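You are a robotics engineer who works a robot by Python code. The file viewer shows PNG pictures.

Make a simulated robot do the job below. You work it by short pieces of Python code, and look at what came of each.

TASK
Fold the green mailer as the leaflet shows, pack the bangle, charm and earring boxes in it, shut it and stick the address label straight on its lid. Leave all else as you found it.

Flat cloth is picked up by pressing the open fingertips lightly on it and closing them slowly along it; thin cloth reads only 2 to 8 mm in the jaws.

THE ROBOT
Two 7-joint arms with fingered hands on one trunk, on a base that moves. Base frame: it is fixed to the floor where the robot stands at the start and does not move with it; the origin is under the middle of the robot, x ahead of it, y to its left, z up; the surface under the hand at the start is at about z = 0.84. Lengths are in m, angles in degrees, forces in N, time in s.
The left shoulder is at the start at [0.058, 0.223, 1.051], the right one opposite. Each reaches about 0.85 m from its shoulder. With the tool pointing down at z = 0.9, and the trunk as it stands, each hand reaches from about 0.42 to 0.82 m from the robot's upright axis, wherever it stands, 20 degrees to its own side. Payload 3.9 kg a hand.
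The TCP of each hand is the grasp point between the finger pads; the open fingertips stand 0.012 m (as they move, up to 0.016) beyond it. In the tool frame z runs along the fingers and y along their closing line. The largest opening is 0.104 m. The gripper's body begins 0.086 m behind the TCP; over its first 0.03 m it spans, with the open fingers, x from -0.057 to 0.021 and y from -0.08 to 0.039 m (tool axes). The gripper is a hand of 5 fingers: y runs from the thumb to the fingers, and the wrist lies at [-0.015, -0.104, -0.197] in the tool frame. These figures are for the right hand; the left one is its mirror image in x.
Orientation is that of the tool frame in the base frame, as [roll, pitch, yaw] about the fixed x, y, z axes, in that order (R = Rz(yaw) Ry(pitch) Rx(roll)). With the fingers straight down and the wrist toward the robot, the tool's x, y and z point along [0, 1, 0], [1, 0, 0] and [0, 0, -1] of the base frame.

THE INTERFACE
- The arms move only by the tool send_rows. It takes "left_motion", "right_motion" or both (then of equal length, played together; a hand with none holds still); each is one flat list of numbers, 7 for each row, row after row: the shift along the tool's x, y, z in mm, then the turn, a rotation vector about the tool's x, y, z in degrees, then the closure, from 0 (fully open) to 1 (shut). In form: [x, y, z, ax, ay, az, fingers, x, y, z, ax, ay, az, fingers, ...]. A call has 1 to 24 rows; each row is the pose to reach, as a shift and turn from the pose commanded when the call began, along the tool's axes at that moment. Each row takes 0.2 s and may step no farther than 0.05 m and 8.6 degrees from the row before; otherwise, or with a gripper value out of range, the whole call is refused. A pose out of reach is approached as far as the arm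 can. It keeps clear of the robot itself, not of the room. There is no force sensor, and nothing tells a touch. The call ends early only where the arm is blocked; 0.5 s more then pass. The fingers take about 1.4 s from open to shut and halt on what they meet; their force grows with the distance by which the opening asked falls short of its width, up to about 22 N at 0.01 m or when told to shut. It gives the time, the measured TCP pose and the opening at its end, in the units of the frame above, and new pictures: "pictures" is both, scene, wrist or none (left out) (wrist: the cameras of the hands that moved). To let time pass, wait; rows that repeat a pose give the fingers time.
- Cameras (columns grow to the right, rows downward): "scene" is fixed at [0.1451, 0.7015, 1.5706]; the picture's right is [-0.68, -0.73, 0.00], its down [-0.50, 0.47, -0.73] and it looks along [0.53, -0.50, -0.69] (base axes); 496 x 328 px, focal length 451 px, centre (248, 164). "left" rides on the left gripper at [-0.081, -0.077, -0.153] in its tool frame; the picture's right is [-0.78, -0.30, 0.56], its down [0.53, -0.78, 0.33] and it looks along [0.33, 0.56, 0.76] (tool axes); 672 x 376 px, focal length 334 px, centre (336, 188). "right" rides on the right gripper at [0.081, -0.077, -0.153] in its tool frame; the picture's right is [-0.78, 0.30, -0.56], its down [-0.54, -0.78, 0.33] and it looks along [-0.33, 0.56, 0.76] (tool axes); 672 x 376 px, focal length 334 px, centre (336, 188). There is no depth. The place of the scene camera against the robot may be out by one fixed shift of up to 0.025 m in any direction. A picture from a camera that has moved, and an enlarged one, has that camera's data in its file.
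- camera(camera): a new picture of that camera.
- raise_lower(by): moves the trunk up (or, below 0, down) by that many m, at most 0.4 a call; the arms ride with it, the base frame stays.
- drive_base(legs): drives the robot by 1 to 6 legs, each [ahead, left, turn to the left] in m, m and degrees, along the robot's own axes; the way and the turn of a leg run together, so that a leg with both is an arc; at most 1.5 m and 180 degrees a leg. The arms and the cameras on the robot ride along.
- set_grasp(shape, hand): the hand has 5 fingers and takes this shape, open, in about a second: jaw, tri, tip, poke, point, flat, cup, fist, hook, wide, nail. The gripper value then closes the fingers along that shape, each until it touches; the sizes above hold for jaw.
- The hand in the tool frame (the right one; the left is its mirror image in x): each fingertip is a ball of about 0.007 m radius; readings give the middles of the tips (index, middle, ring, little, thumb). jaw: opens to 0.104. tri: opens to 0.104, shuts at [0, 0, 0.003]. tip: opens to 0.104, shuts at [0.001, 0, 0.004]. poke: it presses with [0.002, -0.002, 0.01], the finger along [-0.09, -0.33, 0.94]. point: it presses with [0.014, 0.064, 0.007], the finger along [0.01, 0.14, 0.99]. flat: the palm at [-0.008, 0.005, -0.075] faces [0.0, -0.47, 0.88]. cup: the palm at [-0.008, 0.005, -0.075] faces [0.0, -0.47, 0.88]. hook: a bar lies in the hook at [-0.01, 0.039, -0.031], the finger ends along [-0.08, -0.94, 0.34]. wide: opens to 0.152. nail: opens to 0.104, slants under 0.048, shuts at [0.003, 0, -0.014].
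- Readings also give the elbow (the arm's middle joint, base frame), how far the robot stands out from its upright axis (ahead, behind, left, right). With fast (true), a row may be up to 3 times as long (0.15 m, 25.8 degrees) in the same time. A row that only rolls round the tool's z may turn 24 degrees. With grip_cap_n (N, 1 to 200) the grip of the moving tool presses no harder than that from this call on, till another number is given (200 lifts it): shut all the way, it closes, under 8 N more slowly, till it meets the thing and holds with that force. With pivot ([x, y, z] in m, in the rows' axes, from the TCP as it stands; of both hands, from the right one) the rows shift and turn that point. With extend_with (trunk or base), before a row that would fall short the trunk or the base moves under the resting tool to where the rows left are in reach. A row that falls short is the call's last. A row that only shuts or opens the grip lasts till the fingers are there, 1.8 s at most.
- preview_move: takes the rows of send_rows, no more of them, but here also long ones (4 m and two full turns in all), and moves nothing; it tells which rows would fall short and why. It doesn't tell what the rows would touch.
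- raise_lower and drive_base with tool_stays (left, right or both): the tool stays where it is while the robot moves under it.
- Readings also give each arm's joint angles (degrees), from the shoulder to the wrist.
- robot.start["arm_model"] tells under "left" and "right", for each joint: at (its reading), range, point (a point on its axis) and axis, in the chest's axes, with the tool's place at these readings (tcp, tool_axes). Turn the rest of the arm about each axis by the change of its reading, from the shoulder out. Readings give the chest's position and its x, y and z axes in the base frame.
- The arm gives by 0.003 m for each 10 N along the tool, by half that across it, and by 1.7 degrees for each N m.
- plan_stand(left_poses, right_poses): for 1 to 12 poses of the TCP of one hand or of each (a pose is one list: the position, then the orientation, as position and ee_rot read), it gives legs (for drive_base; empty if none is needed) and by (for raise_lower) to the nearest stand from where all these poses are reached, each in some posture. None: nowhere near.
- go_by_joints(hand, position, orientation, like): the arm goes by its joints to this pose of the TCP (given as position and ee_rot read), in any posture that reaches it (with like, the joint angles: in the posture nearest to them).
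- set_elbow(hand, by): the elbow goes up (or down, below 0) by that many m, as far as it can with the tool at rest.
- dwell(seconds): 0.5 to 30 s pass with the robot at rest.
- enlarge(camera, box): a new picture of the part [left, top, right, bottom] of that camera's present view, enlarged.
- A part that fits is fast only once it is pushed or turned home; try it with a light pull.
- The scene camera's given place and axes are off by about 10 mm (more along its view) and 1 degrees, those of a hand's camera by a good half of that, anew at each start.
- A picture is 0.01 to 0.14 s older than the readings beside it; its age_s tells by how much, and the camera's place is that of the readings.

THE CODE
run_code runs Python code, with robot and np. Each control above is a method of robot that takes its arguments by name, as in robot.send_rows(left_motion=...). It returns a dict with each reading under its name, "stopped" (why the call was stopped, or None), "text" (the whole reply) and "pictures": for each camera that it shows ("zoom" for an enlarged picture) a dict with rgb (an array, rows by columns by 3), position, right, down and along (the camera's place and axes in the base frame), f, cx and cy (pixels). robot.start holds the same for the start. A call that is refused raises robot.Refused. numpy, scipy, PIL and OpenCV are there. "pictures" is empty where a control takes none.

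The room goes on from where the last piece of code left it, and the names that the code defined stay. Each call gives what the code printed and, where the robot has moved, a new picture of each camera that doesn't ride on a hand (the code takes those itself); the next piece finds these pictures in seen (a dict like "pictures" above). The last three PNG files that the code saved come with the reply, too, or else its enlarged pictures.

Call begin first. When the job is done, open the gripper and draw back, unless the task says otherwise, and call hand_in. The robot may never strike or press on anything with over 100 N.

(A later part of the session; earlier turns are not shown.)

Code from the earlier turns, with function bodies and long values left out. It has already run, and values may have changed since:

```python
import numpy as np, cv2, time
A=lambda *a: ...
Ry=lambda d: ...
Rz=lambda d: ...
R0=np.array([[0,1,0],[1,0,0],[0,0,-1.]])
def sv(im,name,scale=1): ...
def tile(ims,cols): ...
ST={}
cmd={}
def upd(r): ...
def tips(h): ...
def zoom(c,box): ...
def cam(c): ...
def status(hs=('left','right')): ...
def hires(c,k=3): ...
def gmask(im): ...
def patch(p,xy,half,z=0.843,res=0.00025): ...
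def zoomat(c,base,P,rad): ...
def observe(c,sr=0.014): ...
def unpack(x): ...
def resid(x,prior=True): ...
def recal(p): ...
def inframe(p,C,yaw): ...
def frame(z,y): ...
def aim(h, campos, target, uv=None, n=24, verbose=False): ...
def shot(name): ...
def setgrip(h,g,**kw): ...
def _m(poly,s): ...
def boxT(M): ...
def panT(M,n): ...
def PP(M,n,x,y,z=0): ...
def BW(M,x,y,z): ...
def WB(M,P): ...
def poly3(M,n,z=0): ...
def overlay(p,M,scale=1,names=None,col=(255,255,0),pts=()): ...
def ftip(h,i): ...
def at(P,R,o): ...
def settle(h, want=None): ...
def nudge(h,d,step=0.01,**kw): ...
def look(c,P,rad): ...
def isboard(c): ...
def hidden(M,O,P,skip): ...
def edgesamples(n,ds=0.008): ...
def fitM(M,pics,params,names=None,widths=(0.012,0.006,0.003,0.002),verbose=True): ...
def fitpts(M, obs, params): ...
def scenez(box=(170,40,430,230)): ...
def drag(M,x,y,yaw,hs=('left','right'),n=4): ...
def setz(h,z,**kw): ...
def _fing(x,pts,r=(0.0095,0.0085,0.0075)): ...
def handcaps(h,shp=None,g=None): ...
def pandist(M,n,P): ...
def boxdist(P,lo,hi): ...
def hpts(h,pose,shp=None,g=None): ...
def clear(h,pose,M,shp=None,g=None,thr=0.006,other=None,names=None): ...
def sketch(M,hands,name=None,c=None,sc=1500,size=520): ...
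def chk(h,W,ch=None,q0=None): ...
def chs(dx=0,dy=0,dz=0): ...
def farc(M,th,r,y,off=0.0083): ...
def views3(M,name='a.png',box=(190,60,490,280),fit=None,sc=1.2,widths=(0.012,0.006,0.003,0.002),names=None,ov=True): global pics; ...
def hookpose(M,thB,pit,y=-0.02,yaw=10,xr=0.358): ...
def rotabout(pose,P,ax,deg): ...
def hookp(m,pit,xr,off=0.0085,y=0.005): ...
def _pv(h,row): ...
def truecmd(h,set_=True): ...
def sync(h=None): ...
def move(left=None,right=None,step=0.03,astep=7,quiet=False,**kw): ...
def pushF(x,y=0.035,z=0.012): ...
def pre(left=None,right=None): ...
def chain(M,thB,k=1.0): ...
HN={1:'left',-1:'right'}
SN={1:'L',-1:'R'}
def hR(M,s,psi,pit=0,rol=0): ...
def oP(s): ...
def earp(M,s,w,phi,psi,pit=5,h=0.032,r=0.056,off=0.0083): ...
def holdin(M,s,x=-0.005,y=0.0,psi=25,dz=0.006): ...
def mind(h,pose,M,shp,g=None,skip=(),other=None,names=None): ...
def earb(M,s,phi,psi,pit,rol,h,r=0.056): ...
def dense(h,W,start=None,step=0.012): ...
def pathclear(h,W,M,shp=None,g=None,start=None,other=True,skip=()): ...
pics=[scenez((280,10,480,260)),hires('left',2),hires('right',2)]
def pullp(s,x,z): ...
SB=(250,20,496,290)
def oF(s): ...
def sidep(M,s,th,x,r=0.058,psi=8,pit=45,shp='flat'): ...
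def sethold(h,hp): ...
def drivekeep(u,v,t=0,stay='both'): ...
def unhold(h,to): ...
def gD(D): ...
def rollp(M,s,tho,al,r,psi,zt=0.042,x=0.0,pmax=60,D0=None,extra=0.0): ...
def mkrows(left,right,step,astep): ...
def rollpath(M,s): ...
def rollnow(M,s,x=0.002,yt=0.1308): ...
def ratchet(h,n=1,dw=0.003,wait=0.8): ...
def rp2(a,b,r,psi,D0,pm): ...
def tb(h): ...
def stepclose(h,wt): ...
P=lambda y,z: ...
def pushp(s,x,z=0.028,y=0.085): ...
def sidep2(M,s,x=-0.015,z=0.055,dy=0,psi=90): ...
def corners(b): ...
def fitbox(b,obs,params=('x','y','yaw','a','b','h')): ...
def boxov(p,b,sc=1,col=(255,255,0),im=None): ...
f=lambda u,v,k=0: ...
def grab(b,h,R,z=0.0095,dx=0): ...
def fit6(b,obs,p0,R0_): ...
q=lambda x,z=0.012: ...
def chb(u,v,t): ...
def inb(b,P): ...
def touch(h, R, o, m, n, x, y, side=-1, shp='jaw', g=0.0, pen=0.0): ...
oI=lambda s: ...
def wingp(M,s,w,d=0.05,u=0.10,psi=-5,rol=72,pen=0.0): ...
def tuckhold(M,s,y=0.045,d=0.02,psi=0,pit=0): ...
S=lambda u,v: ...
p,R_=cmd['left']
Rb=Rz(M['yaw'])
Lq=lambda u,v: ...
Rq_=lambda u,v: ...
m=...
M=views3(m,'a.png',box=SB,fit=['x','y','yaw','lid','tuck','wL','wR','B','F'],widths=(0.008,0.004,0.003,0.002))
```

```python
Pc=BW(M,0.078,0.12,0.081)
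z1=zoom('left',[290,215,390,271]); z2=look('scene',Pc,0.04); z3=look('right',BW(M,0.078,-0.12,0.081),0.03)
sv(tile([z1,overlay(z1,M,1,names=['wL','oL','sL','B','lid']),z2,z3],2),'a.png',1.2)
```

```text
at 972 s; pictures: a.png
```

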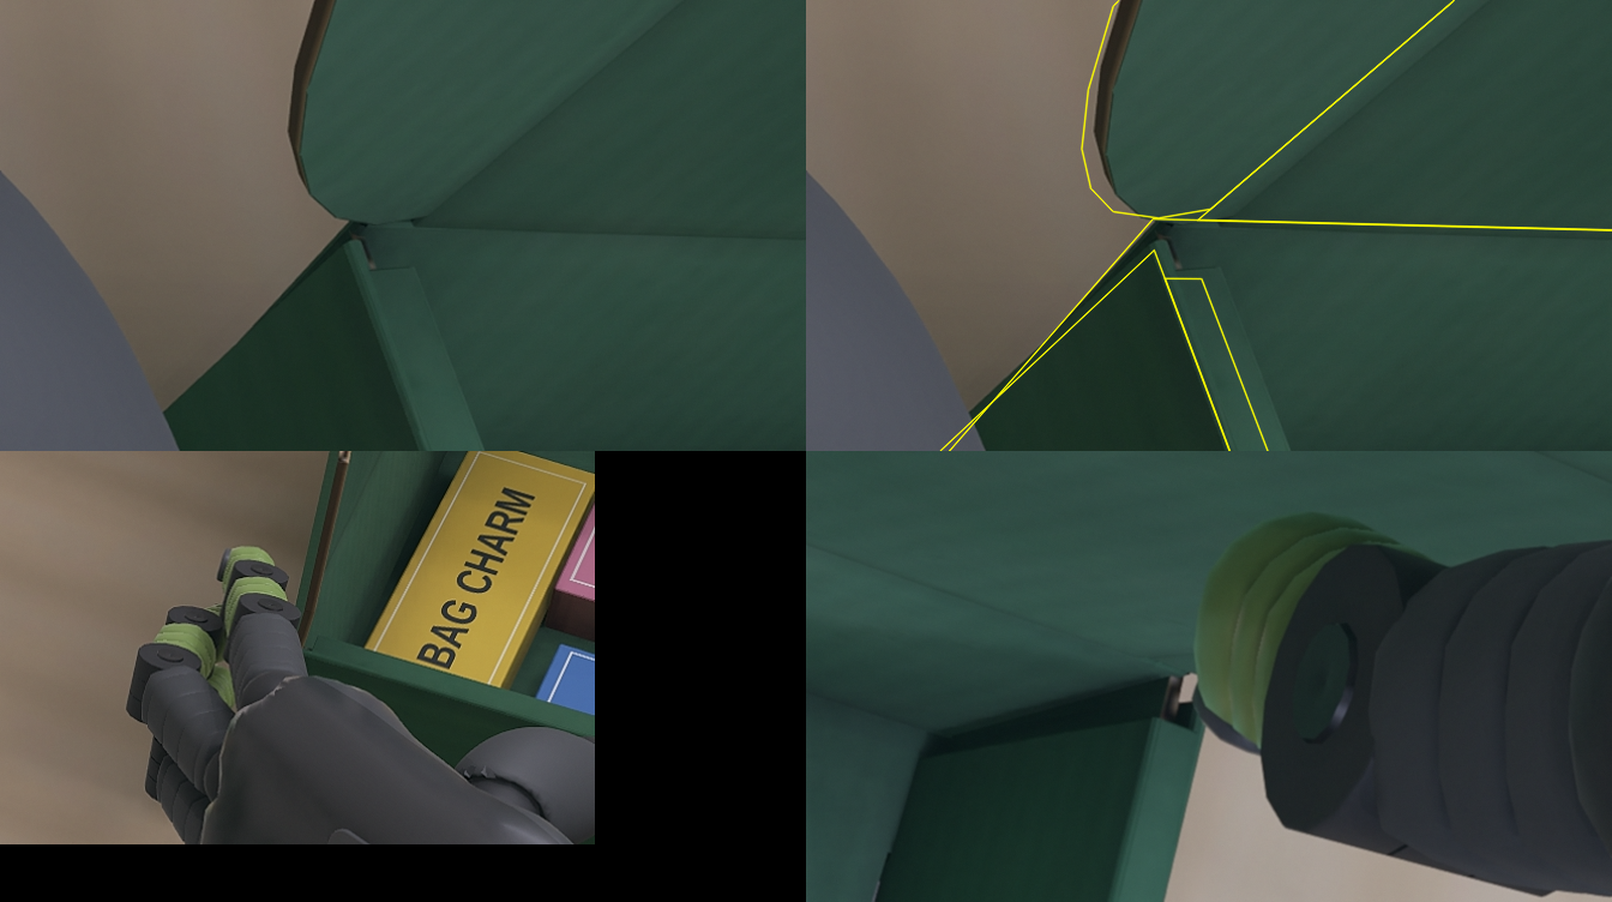

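```python
def lidm(M,lean,tuck=None): m=dict(M); m['lid']=90-M['B']-lean; m['tuck']=lean if tuck is None else tuck; return m
def wingp(M,s,w,d=0.05,u=0.10,psi=-5,rol=72,pen=0.0):
    m=dict(M); m['w'+SN[s]]=w; lean=90-M['B']-M['lid']
    R=Rz(M['yaw'])@Ry(lean*0.6)@Rz(-M['yaw'])@hR(M,s,psi,0,rol)
    return touch(HN[s],R,oI(s),m,'w'+SN[s],0.1537+u,s*(0.111+d),pen=pen),m
def tuckhold(M,y,d=0.02,dpsi=0):
    pit=M['B']+M['lid']+M['tuck']-90; R=Rz(M['yaw']+dpsi)@Ry(-pit)@R0; return at(PP(M,'tuck',0.3027+d,y,0),R,A(0,0,0.004))
ch_=chb(0.0,-0.21,0)
for yaw in(7.5,0):
  Mh=lidm(M,30); Mh['yaw']=yaw
  for s in(1,-1):
    h=HN[s]; o=HN[-s]; th=tuckhold(Mh,0.06*s); print(o,'hold',clear(o,th,Mh,'jaw',0.7,thr=0.008)); chk(o,[tuckhold(M,0.06*s),th],ch_,q0=[90,40,-60,90,80,-85,20])
    oth=hpts(o,th,'jaw',1); Ws=[]
    for w in(0,45,90,140):
        p,m=wingp(Mh,s,w); Ws.append(p); print(w,np.round(WB(Mh,p[0]+p[1]@oI(s)),3),clear(h,p,m,'jaw',0,thr=0.025,other=oth))
    chk(h,Ws,ch_,q0=[70,50,-50,90,100,-60,0])
sketch(m,[hpts(h,p,'jaw',0),oth],'a.png',c=BW(M,0,0,0.2),sc=900,size=500);
```

```text
right hold {}
   [ 0.567 -0.15   1.093] [109.   4. -68.  77.  59. -96.  59.] 
   [ 0.648 -0.139  1.073] [109.  -6. -69.  46.  59. -85.  42.] 
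0 [0.147 0.161 0.157] {'wL': 'idx1:0 idx2:5 idx0:7'}
45 [0.107 0.152 0.18 ] {'wL': 'idx2:-0 idx1:5 mid2:6'}
90 [0.09  0.119 0.19 ] {'wL': 'idx2:0 mid2:4 idx1:11'}
140 [0.099 0.078 0.185] {'lid': 'mid1:20 ring1:21 mid2:21', 'wL': 'mid2:0 idx2:1 ring2:4'}
   [ 0.569 -0.048  1.012] [ 63.  58. -43. 106.  85. -47.  85.] 
   [ 0.53  -0.062  1.035] [ 64.  62. -42. 115.  82. -48.  95.] 
   [ 0.517 -0.097  1.045] [ 66.  58. -43. 119.  75. -52. 104.] 
   [ 0.531 -0.136  1.04 ] [ 69.  50. -46. 117.  67. -54. 109.] 
left hold {}
   [ 0.582 -0.269  1.093] [ 111.    0.  -71.   70.   56. -101.   68.] 
   [ 0.663 -0.258  1.073] [111.  -8. -71.  41.  56. -89.  52.] 
0 [ 0.147 -0.161  0.157] {'wR': 'idx1:0 idx2:5 idx0:7'}
45 [ 0.107 -0.152  0.18 ] {'wR': 'idx2:-0 idx1:5 mid2:6'}
90 [ 0.09  -0.119  0.19 ] {'wR': 'idx2:0 mid2:4 idx1:11'}
140 [ 0.099 -0.078  0.185] {'lid': 'mid1:20 ring1:21 mid2:21', 'wR': 'mid2:0 idx2:1 ring2:4'}
   [ 0.61  -0.367  1.012] [ 74.  48. -51.  83. 108. -55.  54.] 
   [ 0.57  -0.363  1.035] [ 74.  54. -50.  94. 107. -53.  62.] 
   [ 0.548 -0.333  1.045] [ 75.  55. -52. 101. 102. -51.  71.] 
   [ 0.552 -0.291  1.04 ] [ 77.  50. -55. 101.  96. -49.  77.] 
right hold {}
   [ 0.567 -0.15   1.093] [109.   4. -68.  77.  59. -96.  59.] 
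   [ 0.657 -0.159  1.073] [110.  -6. -71.  45.  58. -87.  47.] 
0 [0.147 0.161 0.157] {'wL': 'idx1:0 idx2:5 idx0:7'}
45 [0.107 0.152 0.18 ] {'wL': 'idx2:-0 idx1:5 mid2:6'}
90 [0.09  0.119 0.19 ] {'wL': 'idx2:0 mid2:4 idx1:11'}
140 [0.099 0.078 0.185] {'lid': 'mid1:20 ring1:21 mid2:21', 'wL': 'mid2:-0 idx2:1 ring2:4'}
   [ 0.59  -0.059  1.012] [ 71.  54. -50.  95.  98. -48.  69.] 
   [ 0.55  -0.067  1.035] [ 71.  59. -50. 105.  96. -48.  78.] 
   [ 0.532 -0.1    1.045] [ 73.  57. -51. 110.  89. -48.  88.] 
   [ 0.542 -0.141  1.04 ] [ 75.  51. -54. 110.  81. -48.  95.] 
left hold {}
   [ 0.582 -0.269  1.093] [ 111.    0.  -71.   70.   56. -101.   68.] 
   [ 0.657 -0.279  1.073] [110.  -8. -70.  42.  57. -86.  47.] 
0 [ 0.147 -0.161  0.157] {'wR': 'idx1:0 idx2:5 idx0:7'}
45 [ 0.107 -0.152  0.18 ] {'wR': 'idx2:0 idx1:5 mid2:6'}
90 [ 0.09  -0.119  0.19 ] {'wR': 'idx2:-0 mid2:4 idx1:11'}
140 [ 0.099 -0.078  0.185] {'lid': 'mid1:20 ring1:21 mid2:21', 'wR': 'mid2:-0 idx2:1 ring2:4'}
   [ 0.59  -0.38   1.012] [ 70.  56. -50.  95. 100. -48.  68.] 
   [ 0.55  -0.371  1.035] [ 71.  61. -50. 105.  98. -48.  76.] 
   [ 0.532 -0.338  1.045] [ 73.  59. -51. 110.  91. -47.  86.] 
   [ 0.542 -0.297  1.04 ] [ 75.  53. -54. 110.  83. -48.  93.]
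at 972 s; pictures: a.png
```

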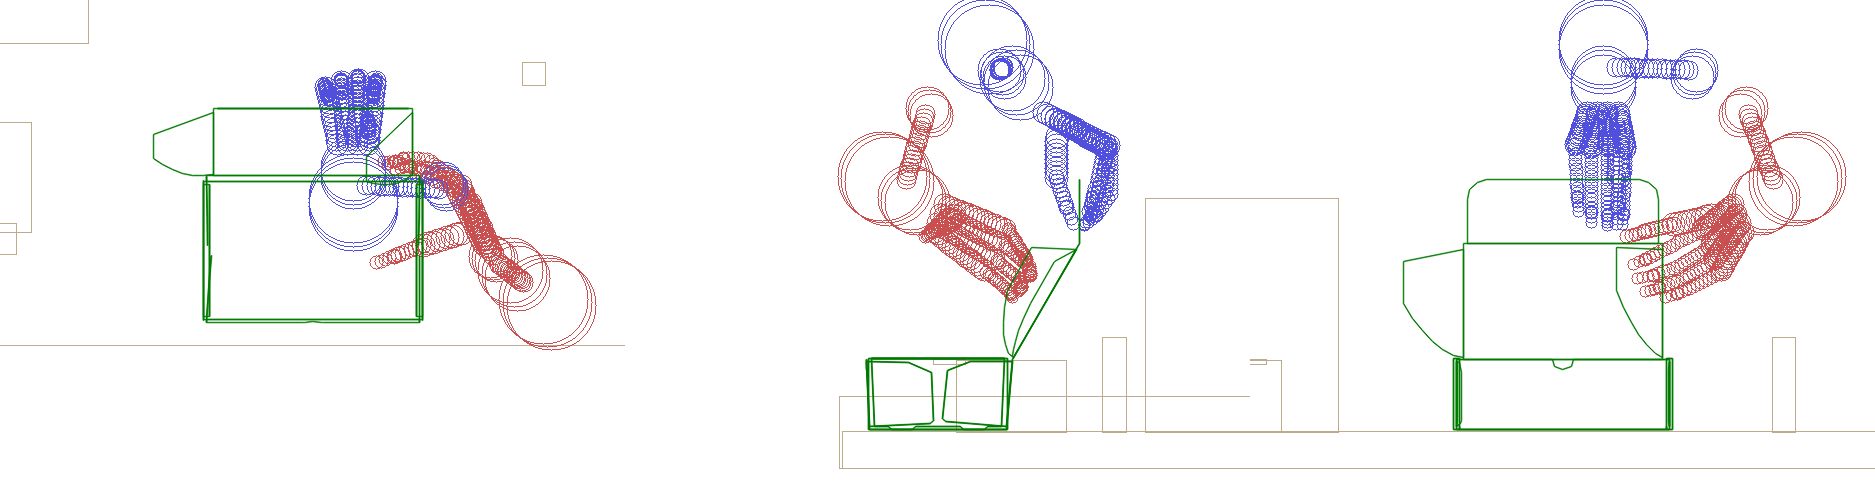

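```python
drivekeep(0.0,-0.17,0); status()
t0=tuckhold(M,-0.045); t1=tuckhold(M,0.055)
W=[(t0[0]+A(0,0,0.002),t0[1],0.5),(t1[0]+A(0,0,0.002),t1[1],0.5),t1]
pathclear('right',W,M,g=0.5); pre(right=W); move(right=W,step=0.015); print(tb('right'))
setgrip('right',1,grip_cap_n=200); upd(robot.dwell(seconds=1.0)); print(ST['right_width'],tb('right'))
l0=90-M['B']-M['lid']
W=[tuckhold(lidm(M,l),0.055) for l in np.linspace(l0,30,7)[1:]]
# the left hand steps aside first
pl_=cmd['left']; move(left=(pl_[0]+Rz(M['yaw'])@A(0.0,0.03,0.0),pl_[1]),quiet=True)
for l,w in zip(np.linspace(l0,30,7)[1:],W): print(round(l),clear('left',cmd['left'],lidm(M,l),thr=0.015))
pre(right=W); move(right=W,step=0.008)
Mh=views3(lidm(M,30),'a.png',box=SB,fit=['x','y','yaw','lid','tuck','wL','wR','B'],widths=(0.008,0.004,0.003,0.002))
```

```text
left true-cmd mm [-0.  -1.2 -0.1] deg 0.15
right true-cmd mm [-0.6  0.5  0.9] deg 0.06
base [ 0.0002 -0.1707  0.    ] None
left p [ 0.4915 -0.0057  1.0158] err mm [ 0.7 -0.1  0.6] ang 0.1 w 0.1032 q [71.9, 76.6, -65.8, 120.8, 95.6, -17.0, 67.8]
right p [ 0.5851 -0.2545  1.0935] err mm [ 0.6 -1.3  0.8] ang 0.4 w 0.0457 q [110.4, 23.4, -71.3, 83.2, 67.5, -95.4, 54.5]
path clearance 23.6 mm tuck th2
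right p [ 0.5688 -0.1554  1.0927] err mm [ 1.3 -0.5 -0.4] ang 0.4 w 0.0509 q [109.5, 12.6, -71.6, 82.3, 63.9, -92.8, 58.3]
[[0.1103, 0.061, 0.2487], [0.1104, 0.0432, 0.2485], [0.1094, 0.0265, 0.2527], [0.0436, 0.0543, 0.2461]]
0.0 [[0.0817, 0.0608, 0.2465], [0.0811, 0.0432, 0.247], [0.0791, 0.0279, 0.2502], [0.069, 0.0566, 0.2477]]
3 {}
9 {}
14 {}
19 {}
25 {}
30 {}
right p [ 0.6505 -0.1467  1.0807] err mm [ 1.9 -2.3  7.4] ang 0.6 w 0.0 q [108.9, 2.4, -71.8, 53.7, 63.1, -84.4, 41.5]
fit {'x': 0.5134, 'y': -0.2165, 'yaw': 5.6, 'lid': 3.9, 'tuck': 12.6, 'wL': 32.3, 'wR': 10.6, 'B': 69.8} n 171 med 0.85 {'B': 0, 'lid': 0, 'tuck': 56, 'wL': 10, 'wR': 37}
at 984 s; pictures: scene, a.png
```

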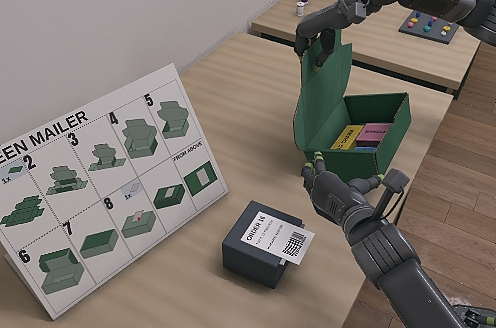

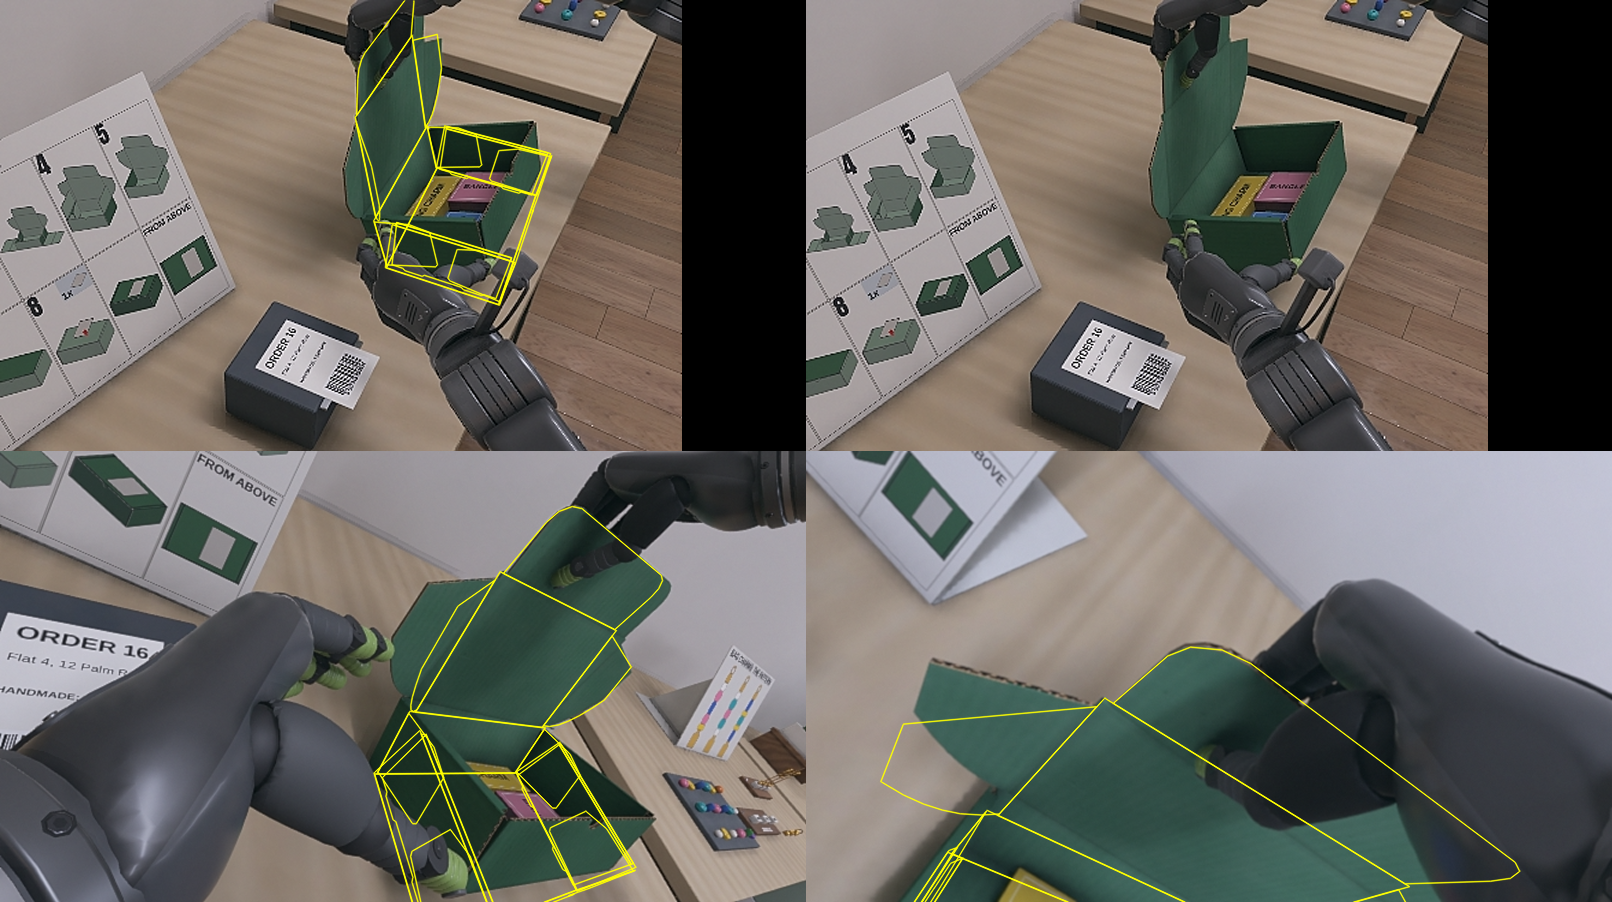

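```python
m=dict(M); m.update(pitch=17,dz=0.022,x=M['x']+0.005,lid=4,tuck=15)
obs=[(pics[0],*S(1341-806,122),'oR',-0.0775,-0.2),(pics[0],*S(1285-806,222),'oL',-0.0775,0.2),(pics[0],*S(1287-806,266),'base',-0.0775,0.1215),(pics[1],*Lq(655,819),'F',-0.1537,-0.1185),(pics[1],*Lq(501,820),'F',-0.1537,0.1185),(pics[1],*Lq(501,573),'lid',0.3027,0.111),(pics[2],*Rq_(1106,698),'lid',0.3027,0.111),(pics[1],*Lq(412,708),'B',0.1537,0.111),(pics[2],*Rq_(932,658),'wL',0.272,0.179),(pics[2],*Rq_(914,711),'wL',0.218,0.179)]
m=fitpts(m,obs,['x','y','yaw','pitch','dz','lid','wL','B'])
m=fitM(m,pics,['x','y','yaw','pitch','dz','roll','lid','tuck','wL','wR','B','F'],widths=(0.006,0.003,0.002))
sv(tile([overlay(pics[0],m,1.2*376/328),overlay(pics[1],m,1.2),overlay(pics[2],m,1.2)],2),'a.png')
print(np.round(WB(m,tips('right')),4))
W=[tuckhold(lidm(M,l),0.055) for l in np.linspace(30,0,7)[1:]]
W=[(w[0]+A(0,0,0.004*k),w[1]) for w,k in zip(W,(1,1,0.8,0.5,0.2,0))]
move(right=W,step=0.006)
M=views3(lidm(M,0),'b.png',box=SB,fit=['x','y','yaw','lid','tuck','wL','wR','B'],widths=(0.008,0.004,0.003,0.002))
```

```text
fitpts {'x': 0.5203, 'y': -0.2069, 'yaw': 0.8, 'pitch': 22.9, 'dz': 0.0282, 'lid': 2.4, 'wL': 8.6, 'B': 96.8} [ 2.7  4.9 12.6  0.7  3.7  2.5  1.9  1.7  1.8  1.5]
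fit {'x': 0.5202, 'y': -0.2074, 'yaw': 2.3, 'pitch': 23.4, 'dz': 0.031, 'roll': 0.4, 'lid': 16.4, 'tuck': 4.9, 'wL': 10.8, 'wR': 2.0, 'B': 87.0, 'F': 86.0} n 382 med 0.82 {'F': 47, 'B': 0, 'lid': 0, 'tuck': 67, 'wL': 68, 'wR': 44}
[[0.0455 0.0603 0.2411]
 [0.0458 0.0471 0.2418]
 [0.0446 0.0306 0.246 ]
 [0.0412 0.0145 0.2572]
 [0.0341 0.0557 0.2389]]
right p [ 0.5751 -0.1548  1.0918] err mm [ 0.4 -0.8 -1.4] ang 0.1 w 0.0 q [110.7, 10.9, -71.5, 76.8, 66.6, -93.2, 54.7]
fit {'x': 0.496, 'y': -0.2087, 'yaw': -0.7, 'lid': 10.2, 'tuck': 2.6, 'wL': 30.6, 'wR': -13.5, 'B': 81.5} n 228 med 1.00 {'B': 0, 'lid': 0, 'tuck': 52, 'wL': 14, 'wR': 9}
at 988 s; pictures: scene, a.png, b.png
```

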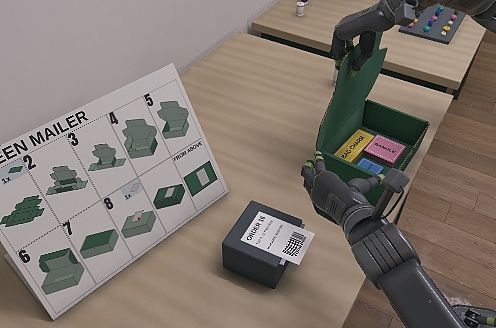

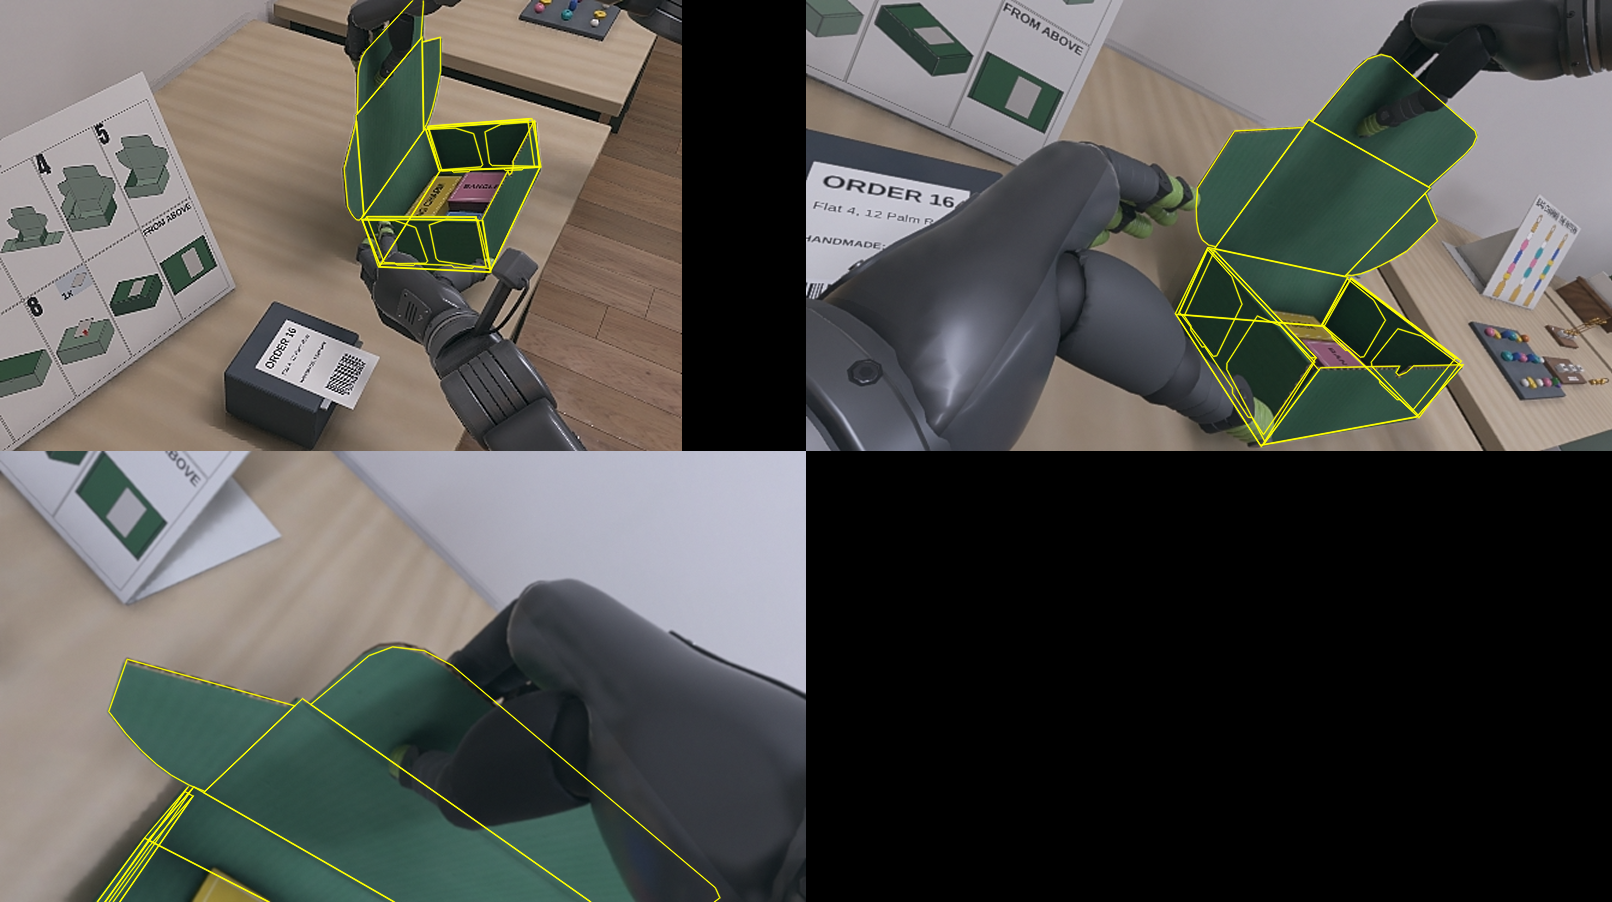

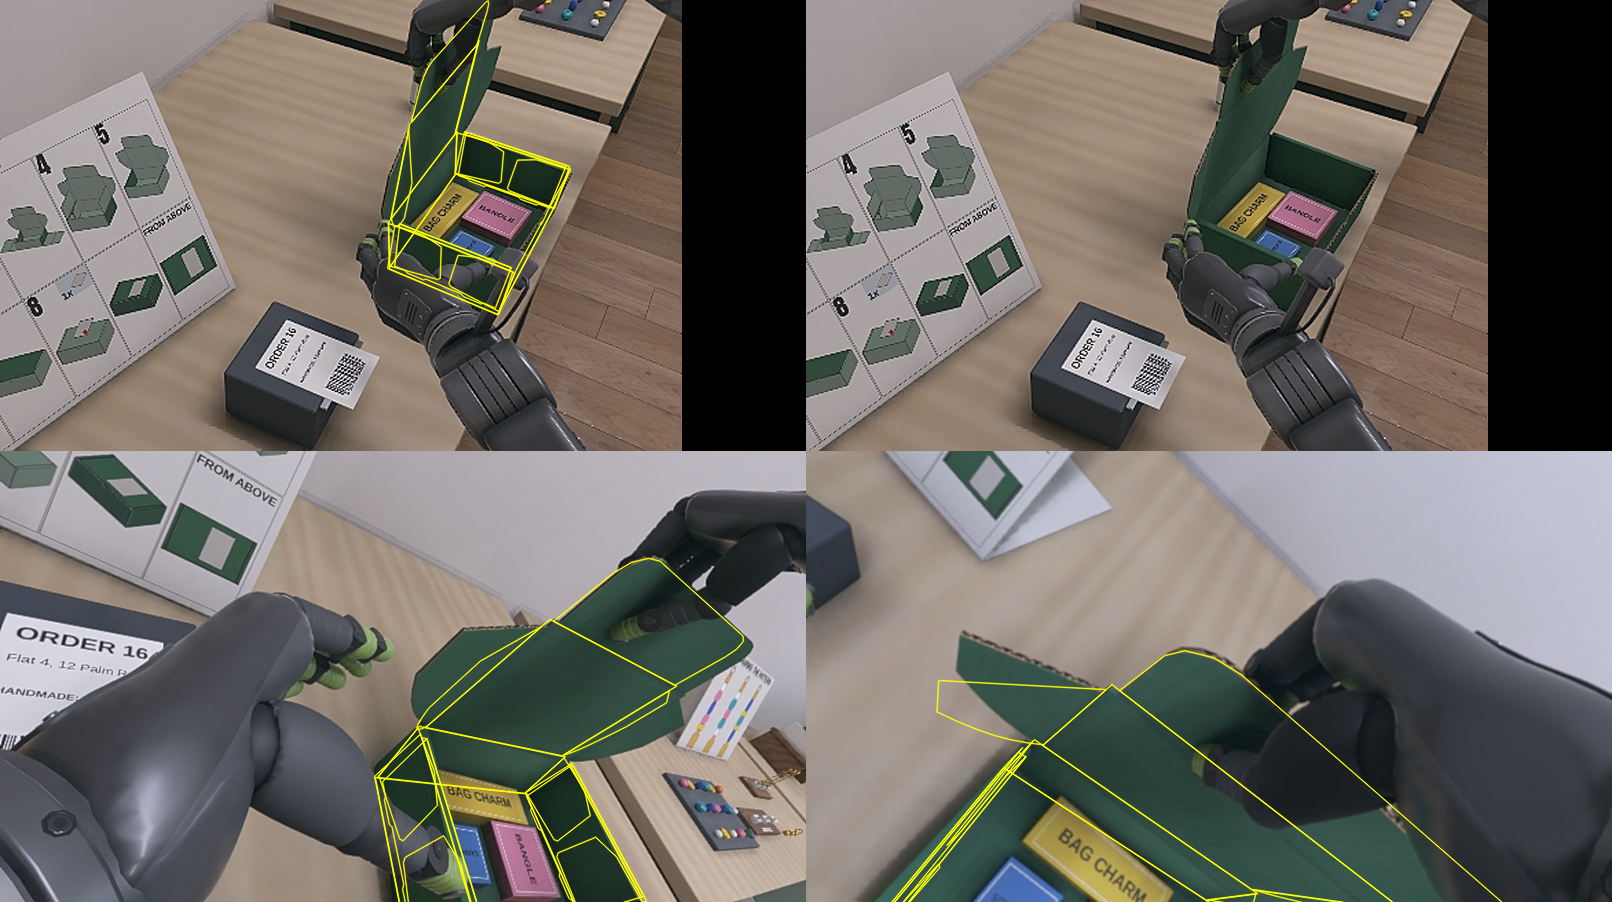

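```python
m=dict(M); m.update(wL=10,wR=1,B=86,lid=5,yaw=-2)
m=fitpts(m,[(pics[0],*S(1270-806,134),'oR',0.0775,-0.2),(pics[0],*S(1373-806,170),'oR',-0.0775,-0.2),(pics[1],*Lq(551,620),'lid',0.3027,0.111),(pics[2],*Rq_(1112,684),'lid',0.3027,0.111),(pics[1],*Lq(463,628),'wL',0.272,0.179),(pics[2],*Rq_(961,631),'wL',0.272,0.179),(pics[1],*Lq(418,729),'B',0.1537,0.111)],['x','y','yaw','lid','wL'])
M=views3(m,'a.png',box=SB,fit=['x','y','yaw','lid','tuck','wL','wR','B'],widths=(0.005,0.003,0.002)); print(tb('right'))
```

```text
fitpts {'x': 0.4986, 'y': -0.2042, 'yaw': -2.5, 'lid': 6.0, 'wL': 10.9} [2.7 2.6 1.9 2.2 3.3 1.8 5.9]
fit {'x': 0.4984, 'y': -0.2054, 'yaw': -3.3, 'lid': 6.6, 'tuck': -0.6, 'wL': 10.4, 'wR': 0.6, 'B': 86.2} n 354 med 0.88 {'B': 0, 'lid': 0, 'tuck': 69, 'wL': 64, 'wR': 43}
[[0.0785, 0.0599, 0.2467], [0.0796, 0.0451, 0.2463], [0.0791, 0.0286, 0.251], [0.0671, 0.0531, 0.2485]]
at 988 s; pictures: a.png
```

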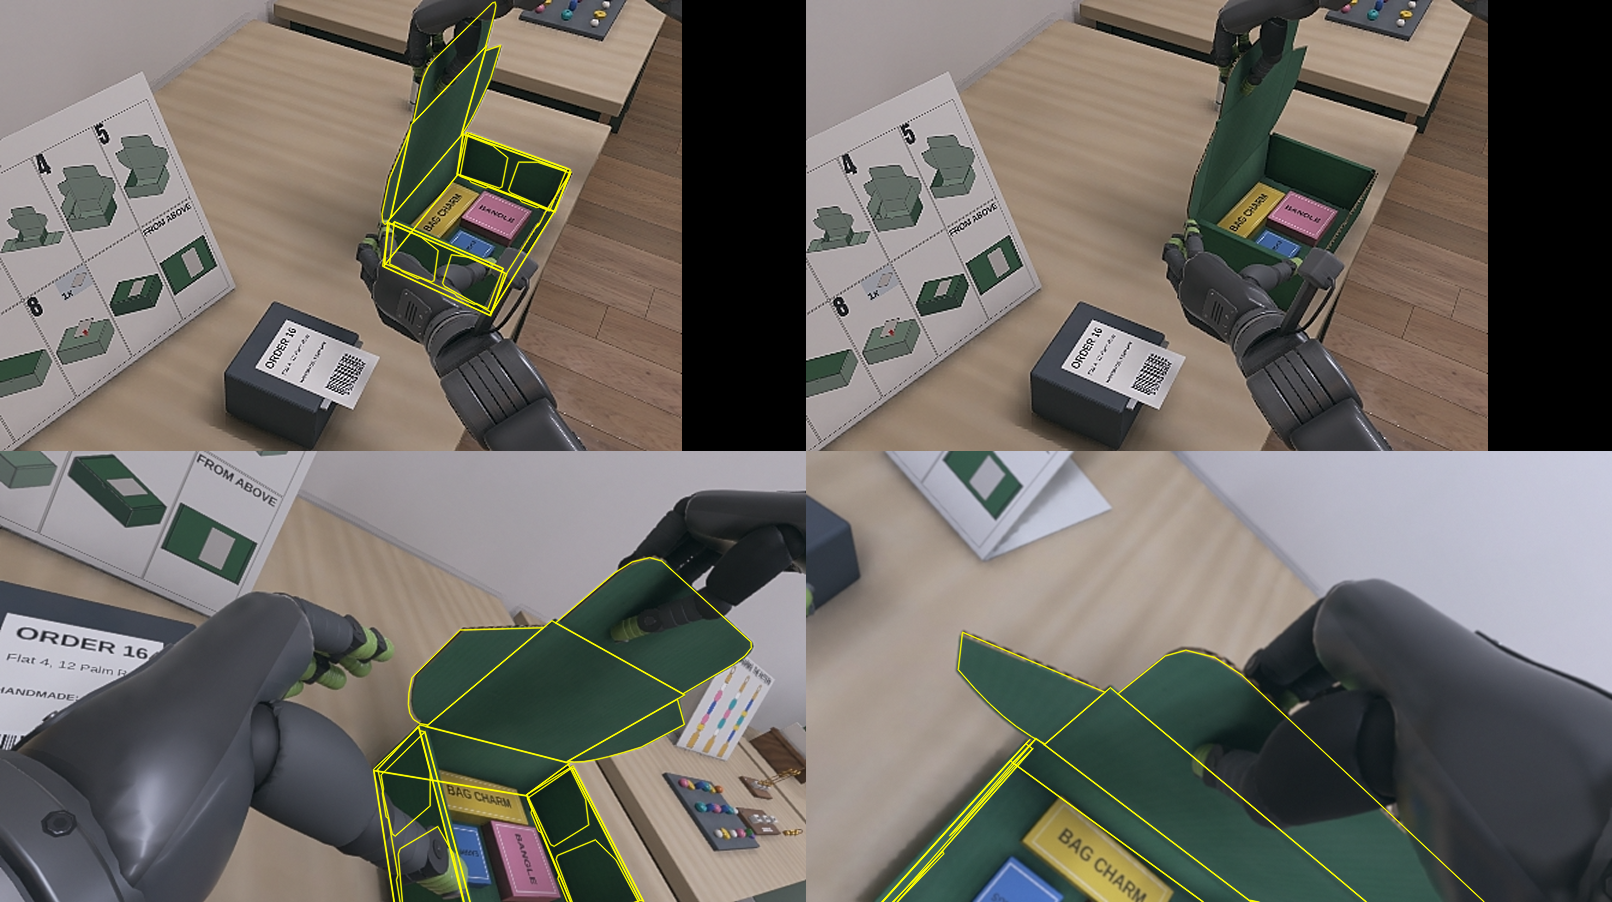

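```python
s=1; h='left'
p0,R_=wingp(M,s,10)[0]; Rb=Rz(M['yaw'])
AP=[(p0+Rb@A(0.0,0.075,0.0),R_),(p0+Rb@A(0.012,0.045,0.0),R_),(p0+Rb@A(0.008,0.0,0),R_)]
pathclear(h,AP,M); pre(left=AP); move(left=AP,step=0.02)
ims=[]; m=dict(M)
for w in(20,30,40,50):
    move(left=wingp(M,s,w)[0],step=0.006,quiet=True); m['wL']+=8
    pics=[scenez(SB),cam('left'),cam('right')]; m=fitM(m,pics,['x','y','yaw','lid','tuck','wL'],widths=(0.008,0.004,0.002))
    ims+=[overlay(pics[2],m,0.9),overlay(pics[1],m,0.9)]
sv(tile(ims[0::2]+ims[1::2],2),'a.png')
```

```text
path clearance 7.6 mm wL idx1
left p [ 0.5359 -0.0457  1.0128] err mm [-0.3 -0.1 -1. ] ang 0.2 w 0.1032 q [76.4, 64.5, -70.6, 110.5, 99.6, -17.9, 59.8]
fit {'x': 0.5008, 'y': -0.2049, 'yaw': -0.3, 'lid': 6.6, 'tuck': -1.4, 'wL': 21.2} n 225 med 1.41 {'lid': 0, 'tuck': 44, 'wL': 20}
fit {'x': 0.4988, 'y': -0.2123, 'yaw': 1.0, 'lid': 5.0, 'tuck': -1.0, 'wL': 18.1} n 293 med 0.93 {'lid': 0, 'tuck': 64, 'wL': 40}
fit {'x': 0.4964, 'y': -0.2157, 'yaw': 4.5, 'lid': 3.0, 'tuck': -0.2, 'wL': 20.5} n 330 med 0.88 {'lid': 0, 'tuck': 54, 'wL': 39}
fit {'x': 0.4973, 'y': -0.2177, 'yaw': 5.3, 'lid': 3.1, 'tuck': -0.0, 'wL': 23.1} n 369 med 0.93 {'lid': 0, 'tuck': 67, 'wL': 42}
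at 995 s; pictures: scene, a.png
```

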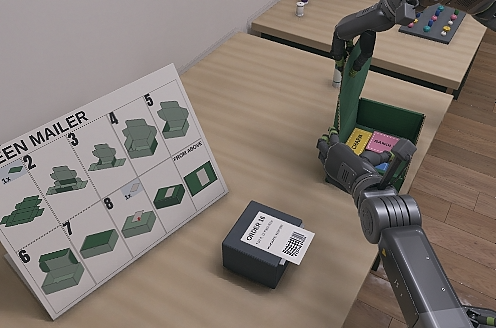

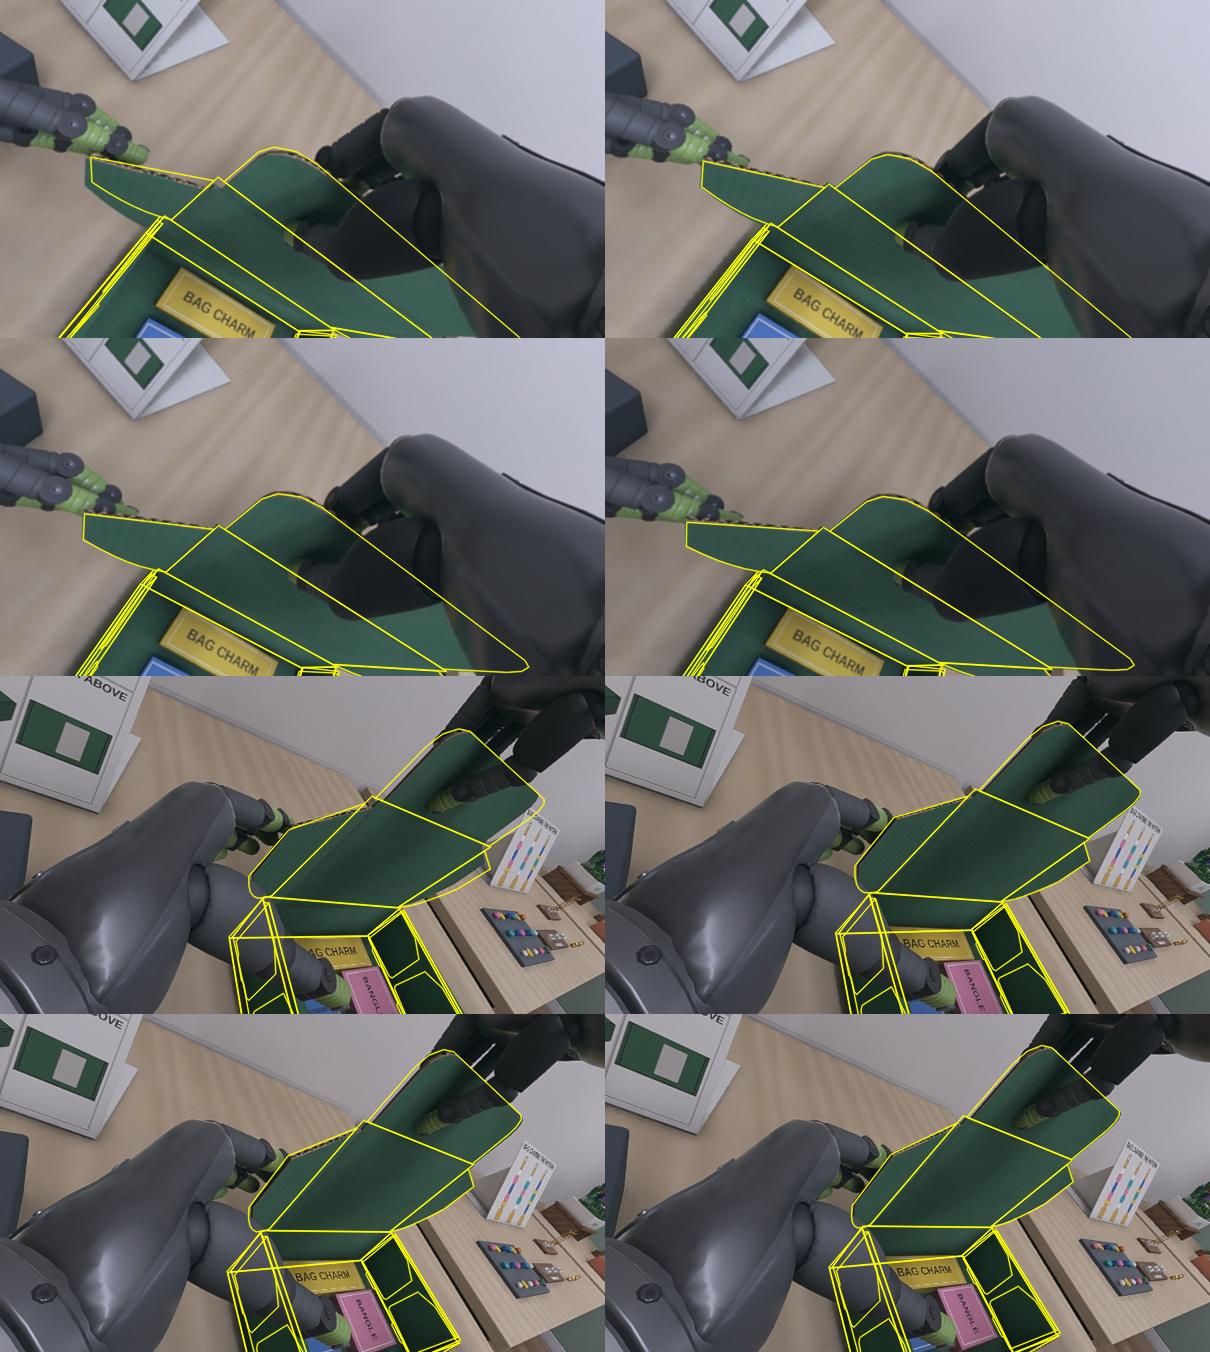

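```python
Pc=BW(m,0.078,0.12,0.081)
z1=look('left',Pc,0.02); z2=look('scene',Pc,0.03); z3=look('right',Pc,0.02)
sv(tile([z1,overlay(z1,m,1,names=['wL','oL','sL','B','lid']),z2,z3],2),'a.png',1.2); status()
```

```text
left p [ 0.4919 -0.0546  1.013 ] err mm [-0.6  1.1  0.9] ang 0.2 w 0.1035 q [76.1, 69.3, -72.4, 120.3, 82.4, -15.3, 78.2]
right p [ 0.5746 -0.1547  1.0923] err mm [-0.1 -0.7 -0.9] ang 0.3 w 0.0 q [110.0, 11.0, -71.8, 77.0, 66.5, -92.8, 54.7]
at 995 s; pictures: a.png
```

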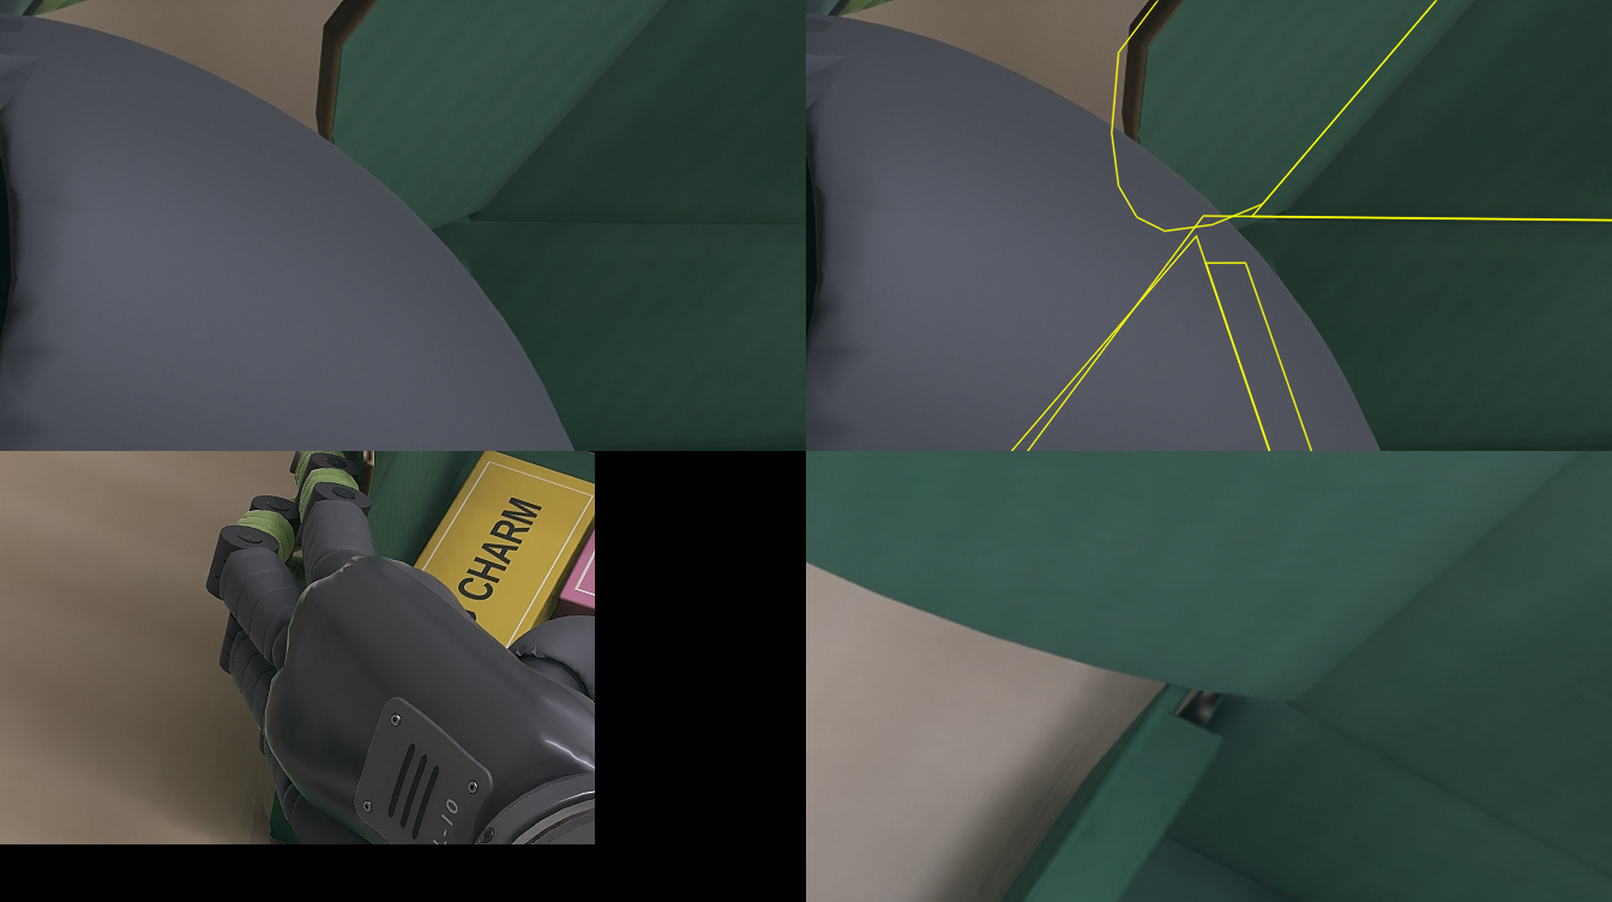

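```python
M=m; p,R_=cmd['left']; Rb=Rz(M['yaw'])
move(left=[(p+Rb@A(0.02,0.005,0),R_),(p+Rb@A(0.035,0.03,0),R_),(p+Rb@A(0.03,0.09,0),R_)],step=0.01)
setgrip('right',0.55); upd(robot.dwell(seconds=0.5))
p,R_=cmd['right']; W=[(p+A(0,0,0.075),R_),(BW(M,-0.06,-0.04,0.33),hR(M,-1,25,0)),(BW(M,-0.09,-0.06,0.22),hR(M,-1,55,0),1)]
pathclear('right',W[1:],M,g=0.55,start=W[0]); pre(right=W); move(right=W,step=0.025)
M['wL']=14; M['lid']=7
M=views3(M,'a.png',box=SB,fit=['x','y','yaw','lid','tuck','wL','wR','B','F'])
```

```text
left p [0.5145 0.0367 1.0124] err mm [ 0.5 -0.   0.3] ang 0.1 w 0.1015 q [62.7, 75.0, -55.9, 108.9, 129.6, -24.9, 28.7]
path clearance 16.1 mm tuck mid2
right p [ 0.4127 -0.2858  1.0624] err mm [-0.5 -0.1  0.7] ang 0.2 w 0.0 q [91.9, 44.5, -49.2, 115.0, 96.1, -89.0, 10.8]
fit {'x': 0.4973, 'y': -0.2133, 'yaw': 3.4, 'lid': 7.3, 'tuck': 0.8, 'wL': 13.0, 'wR': 1.2, 'B': 84.3, 'F': 87.2} n 521 med 0.82 {'F': 43, 'B': 0, 'lid': 0, 'tuck': 98, 'wL': 65, 'wR': 52}
at 1005 s; pictures: scene, a.png
```

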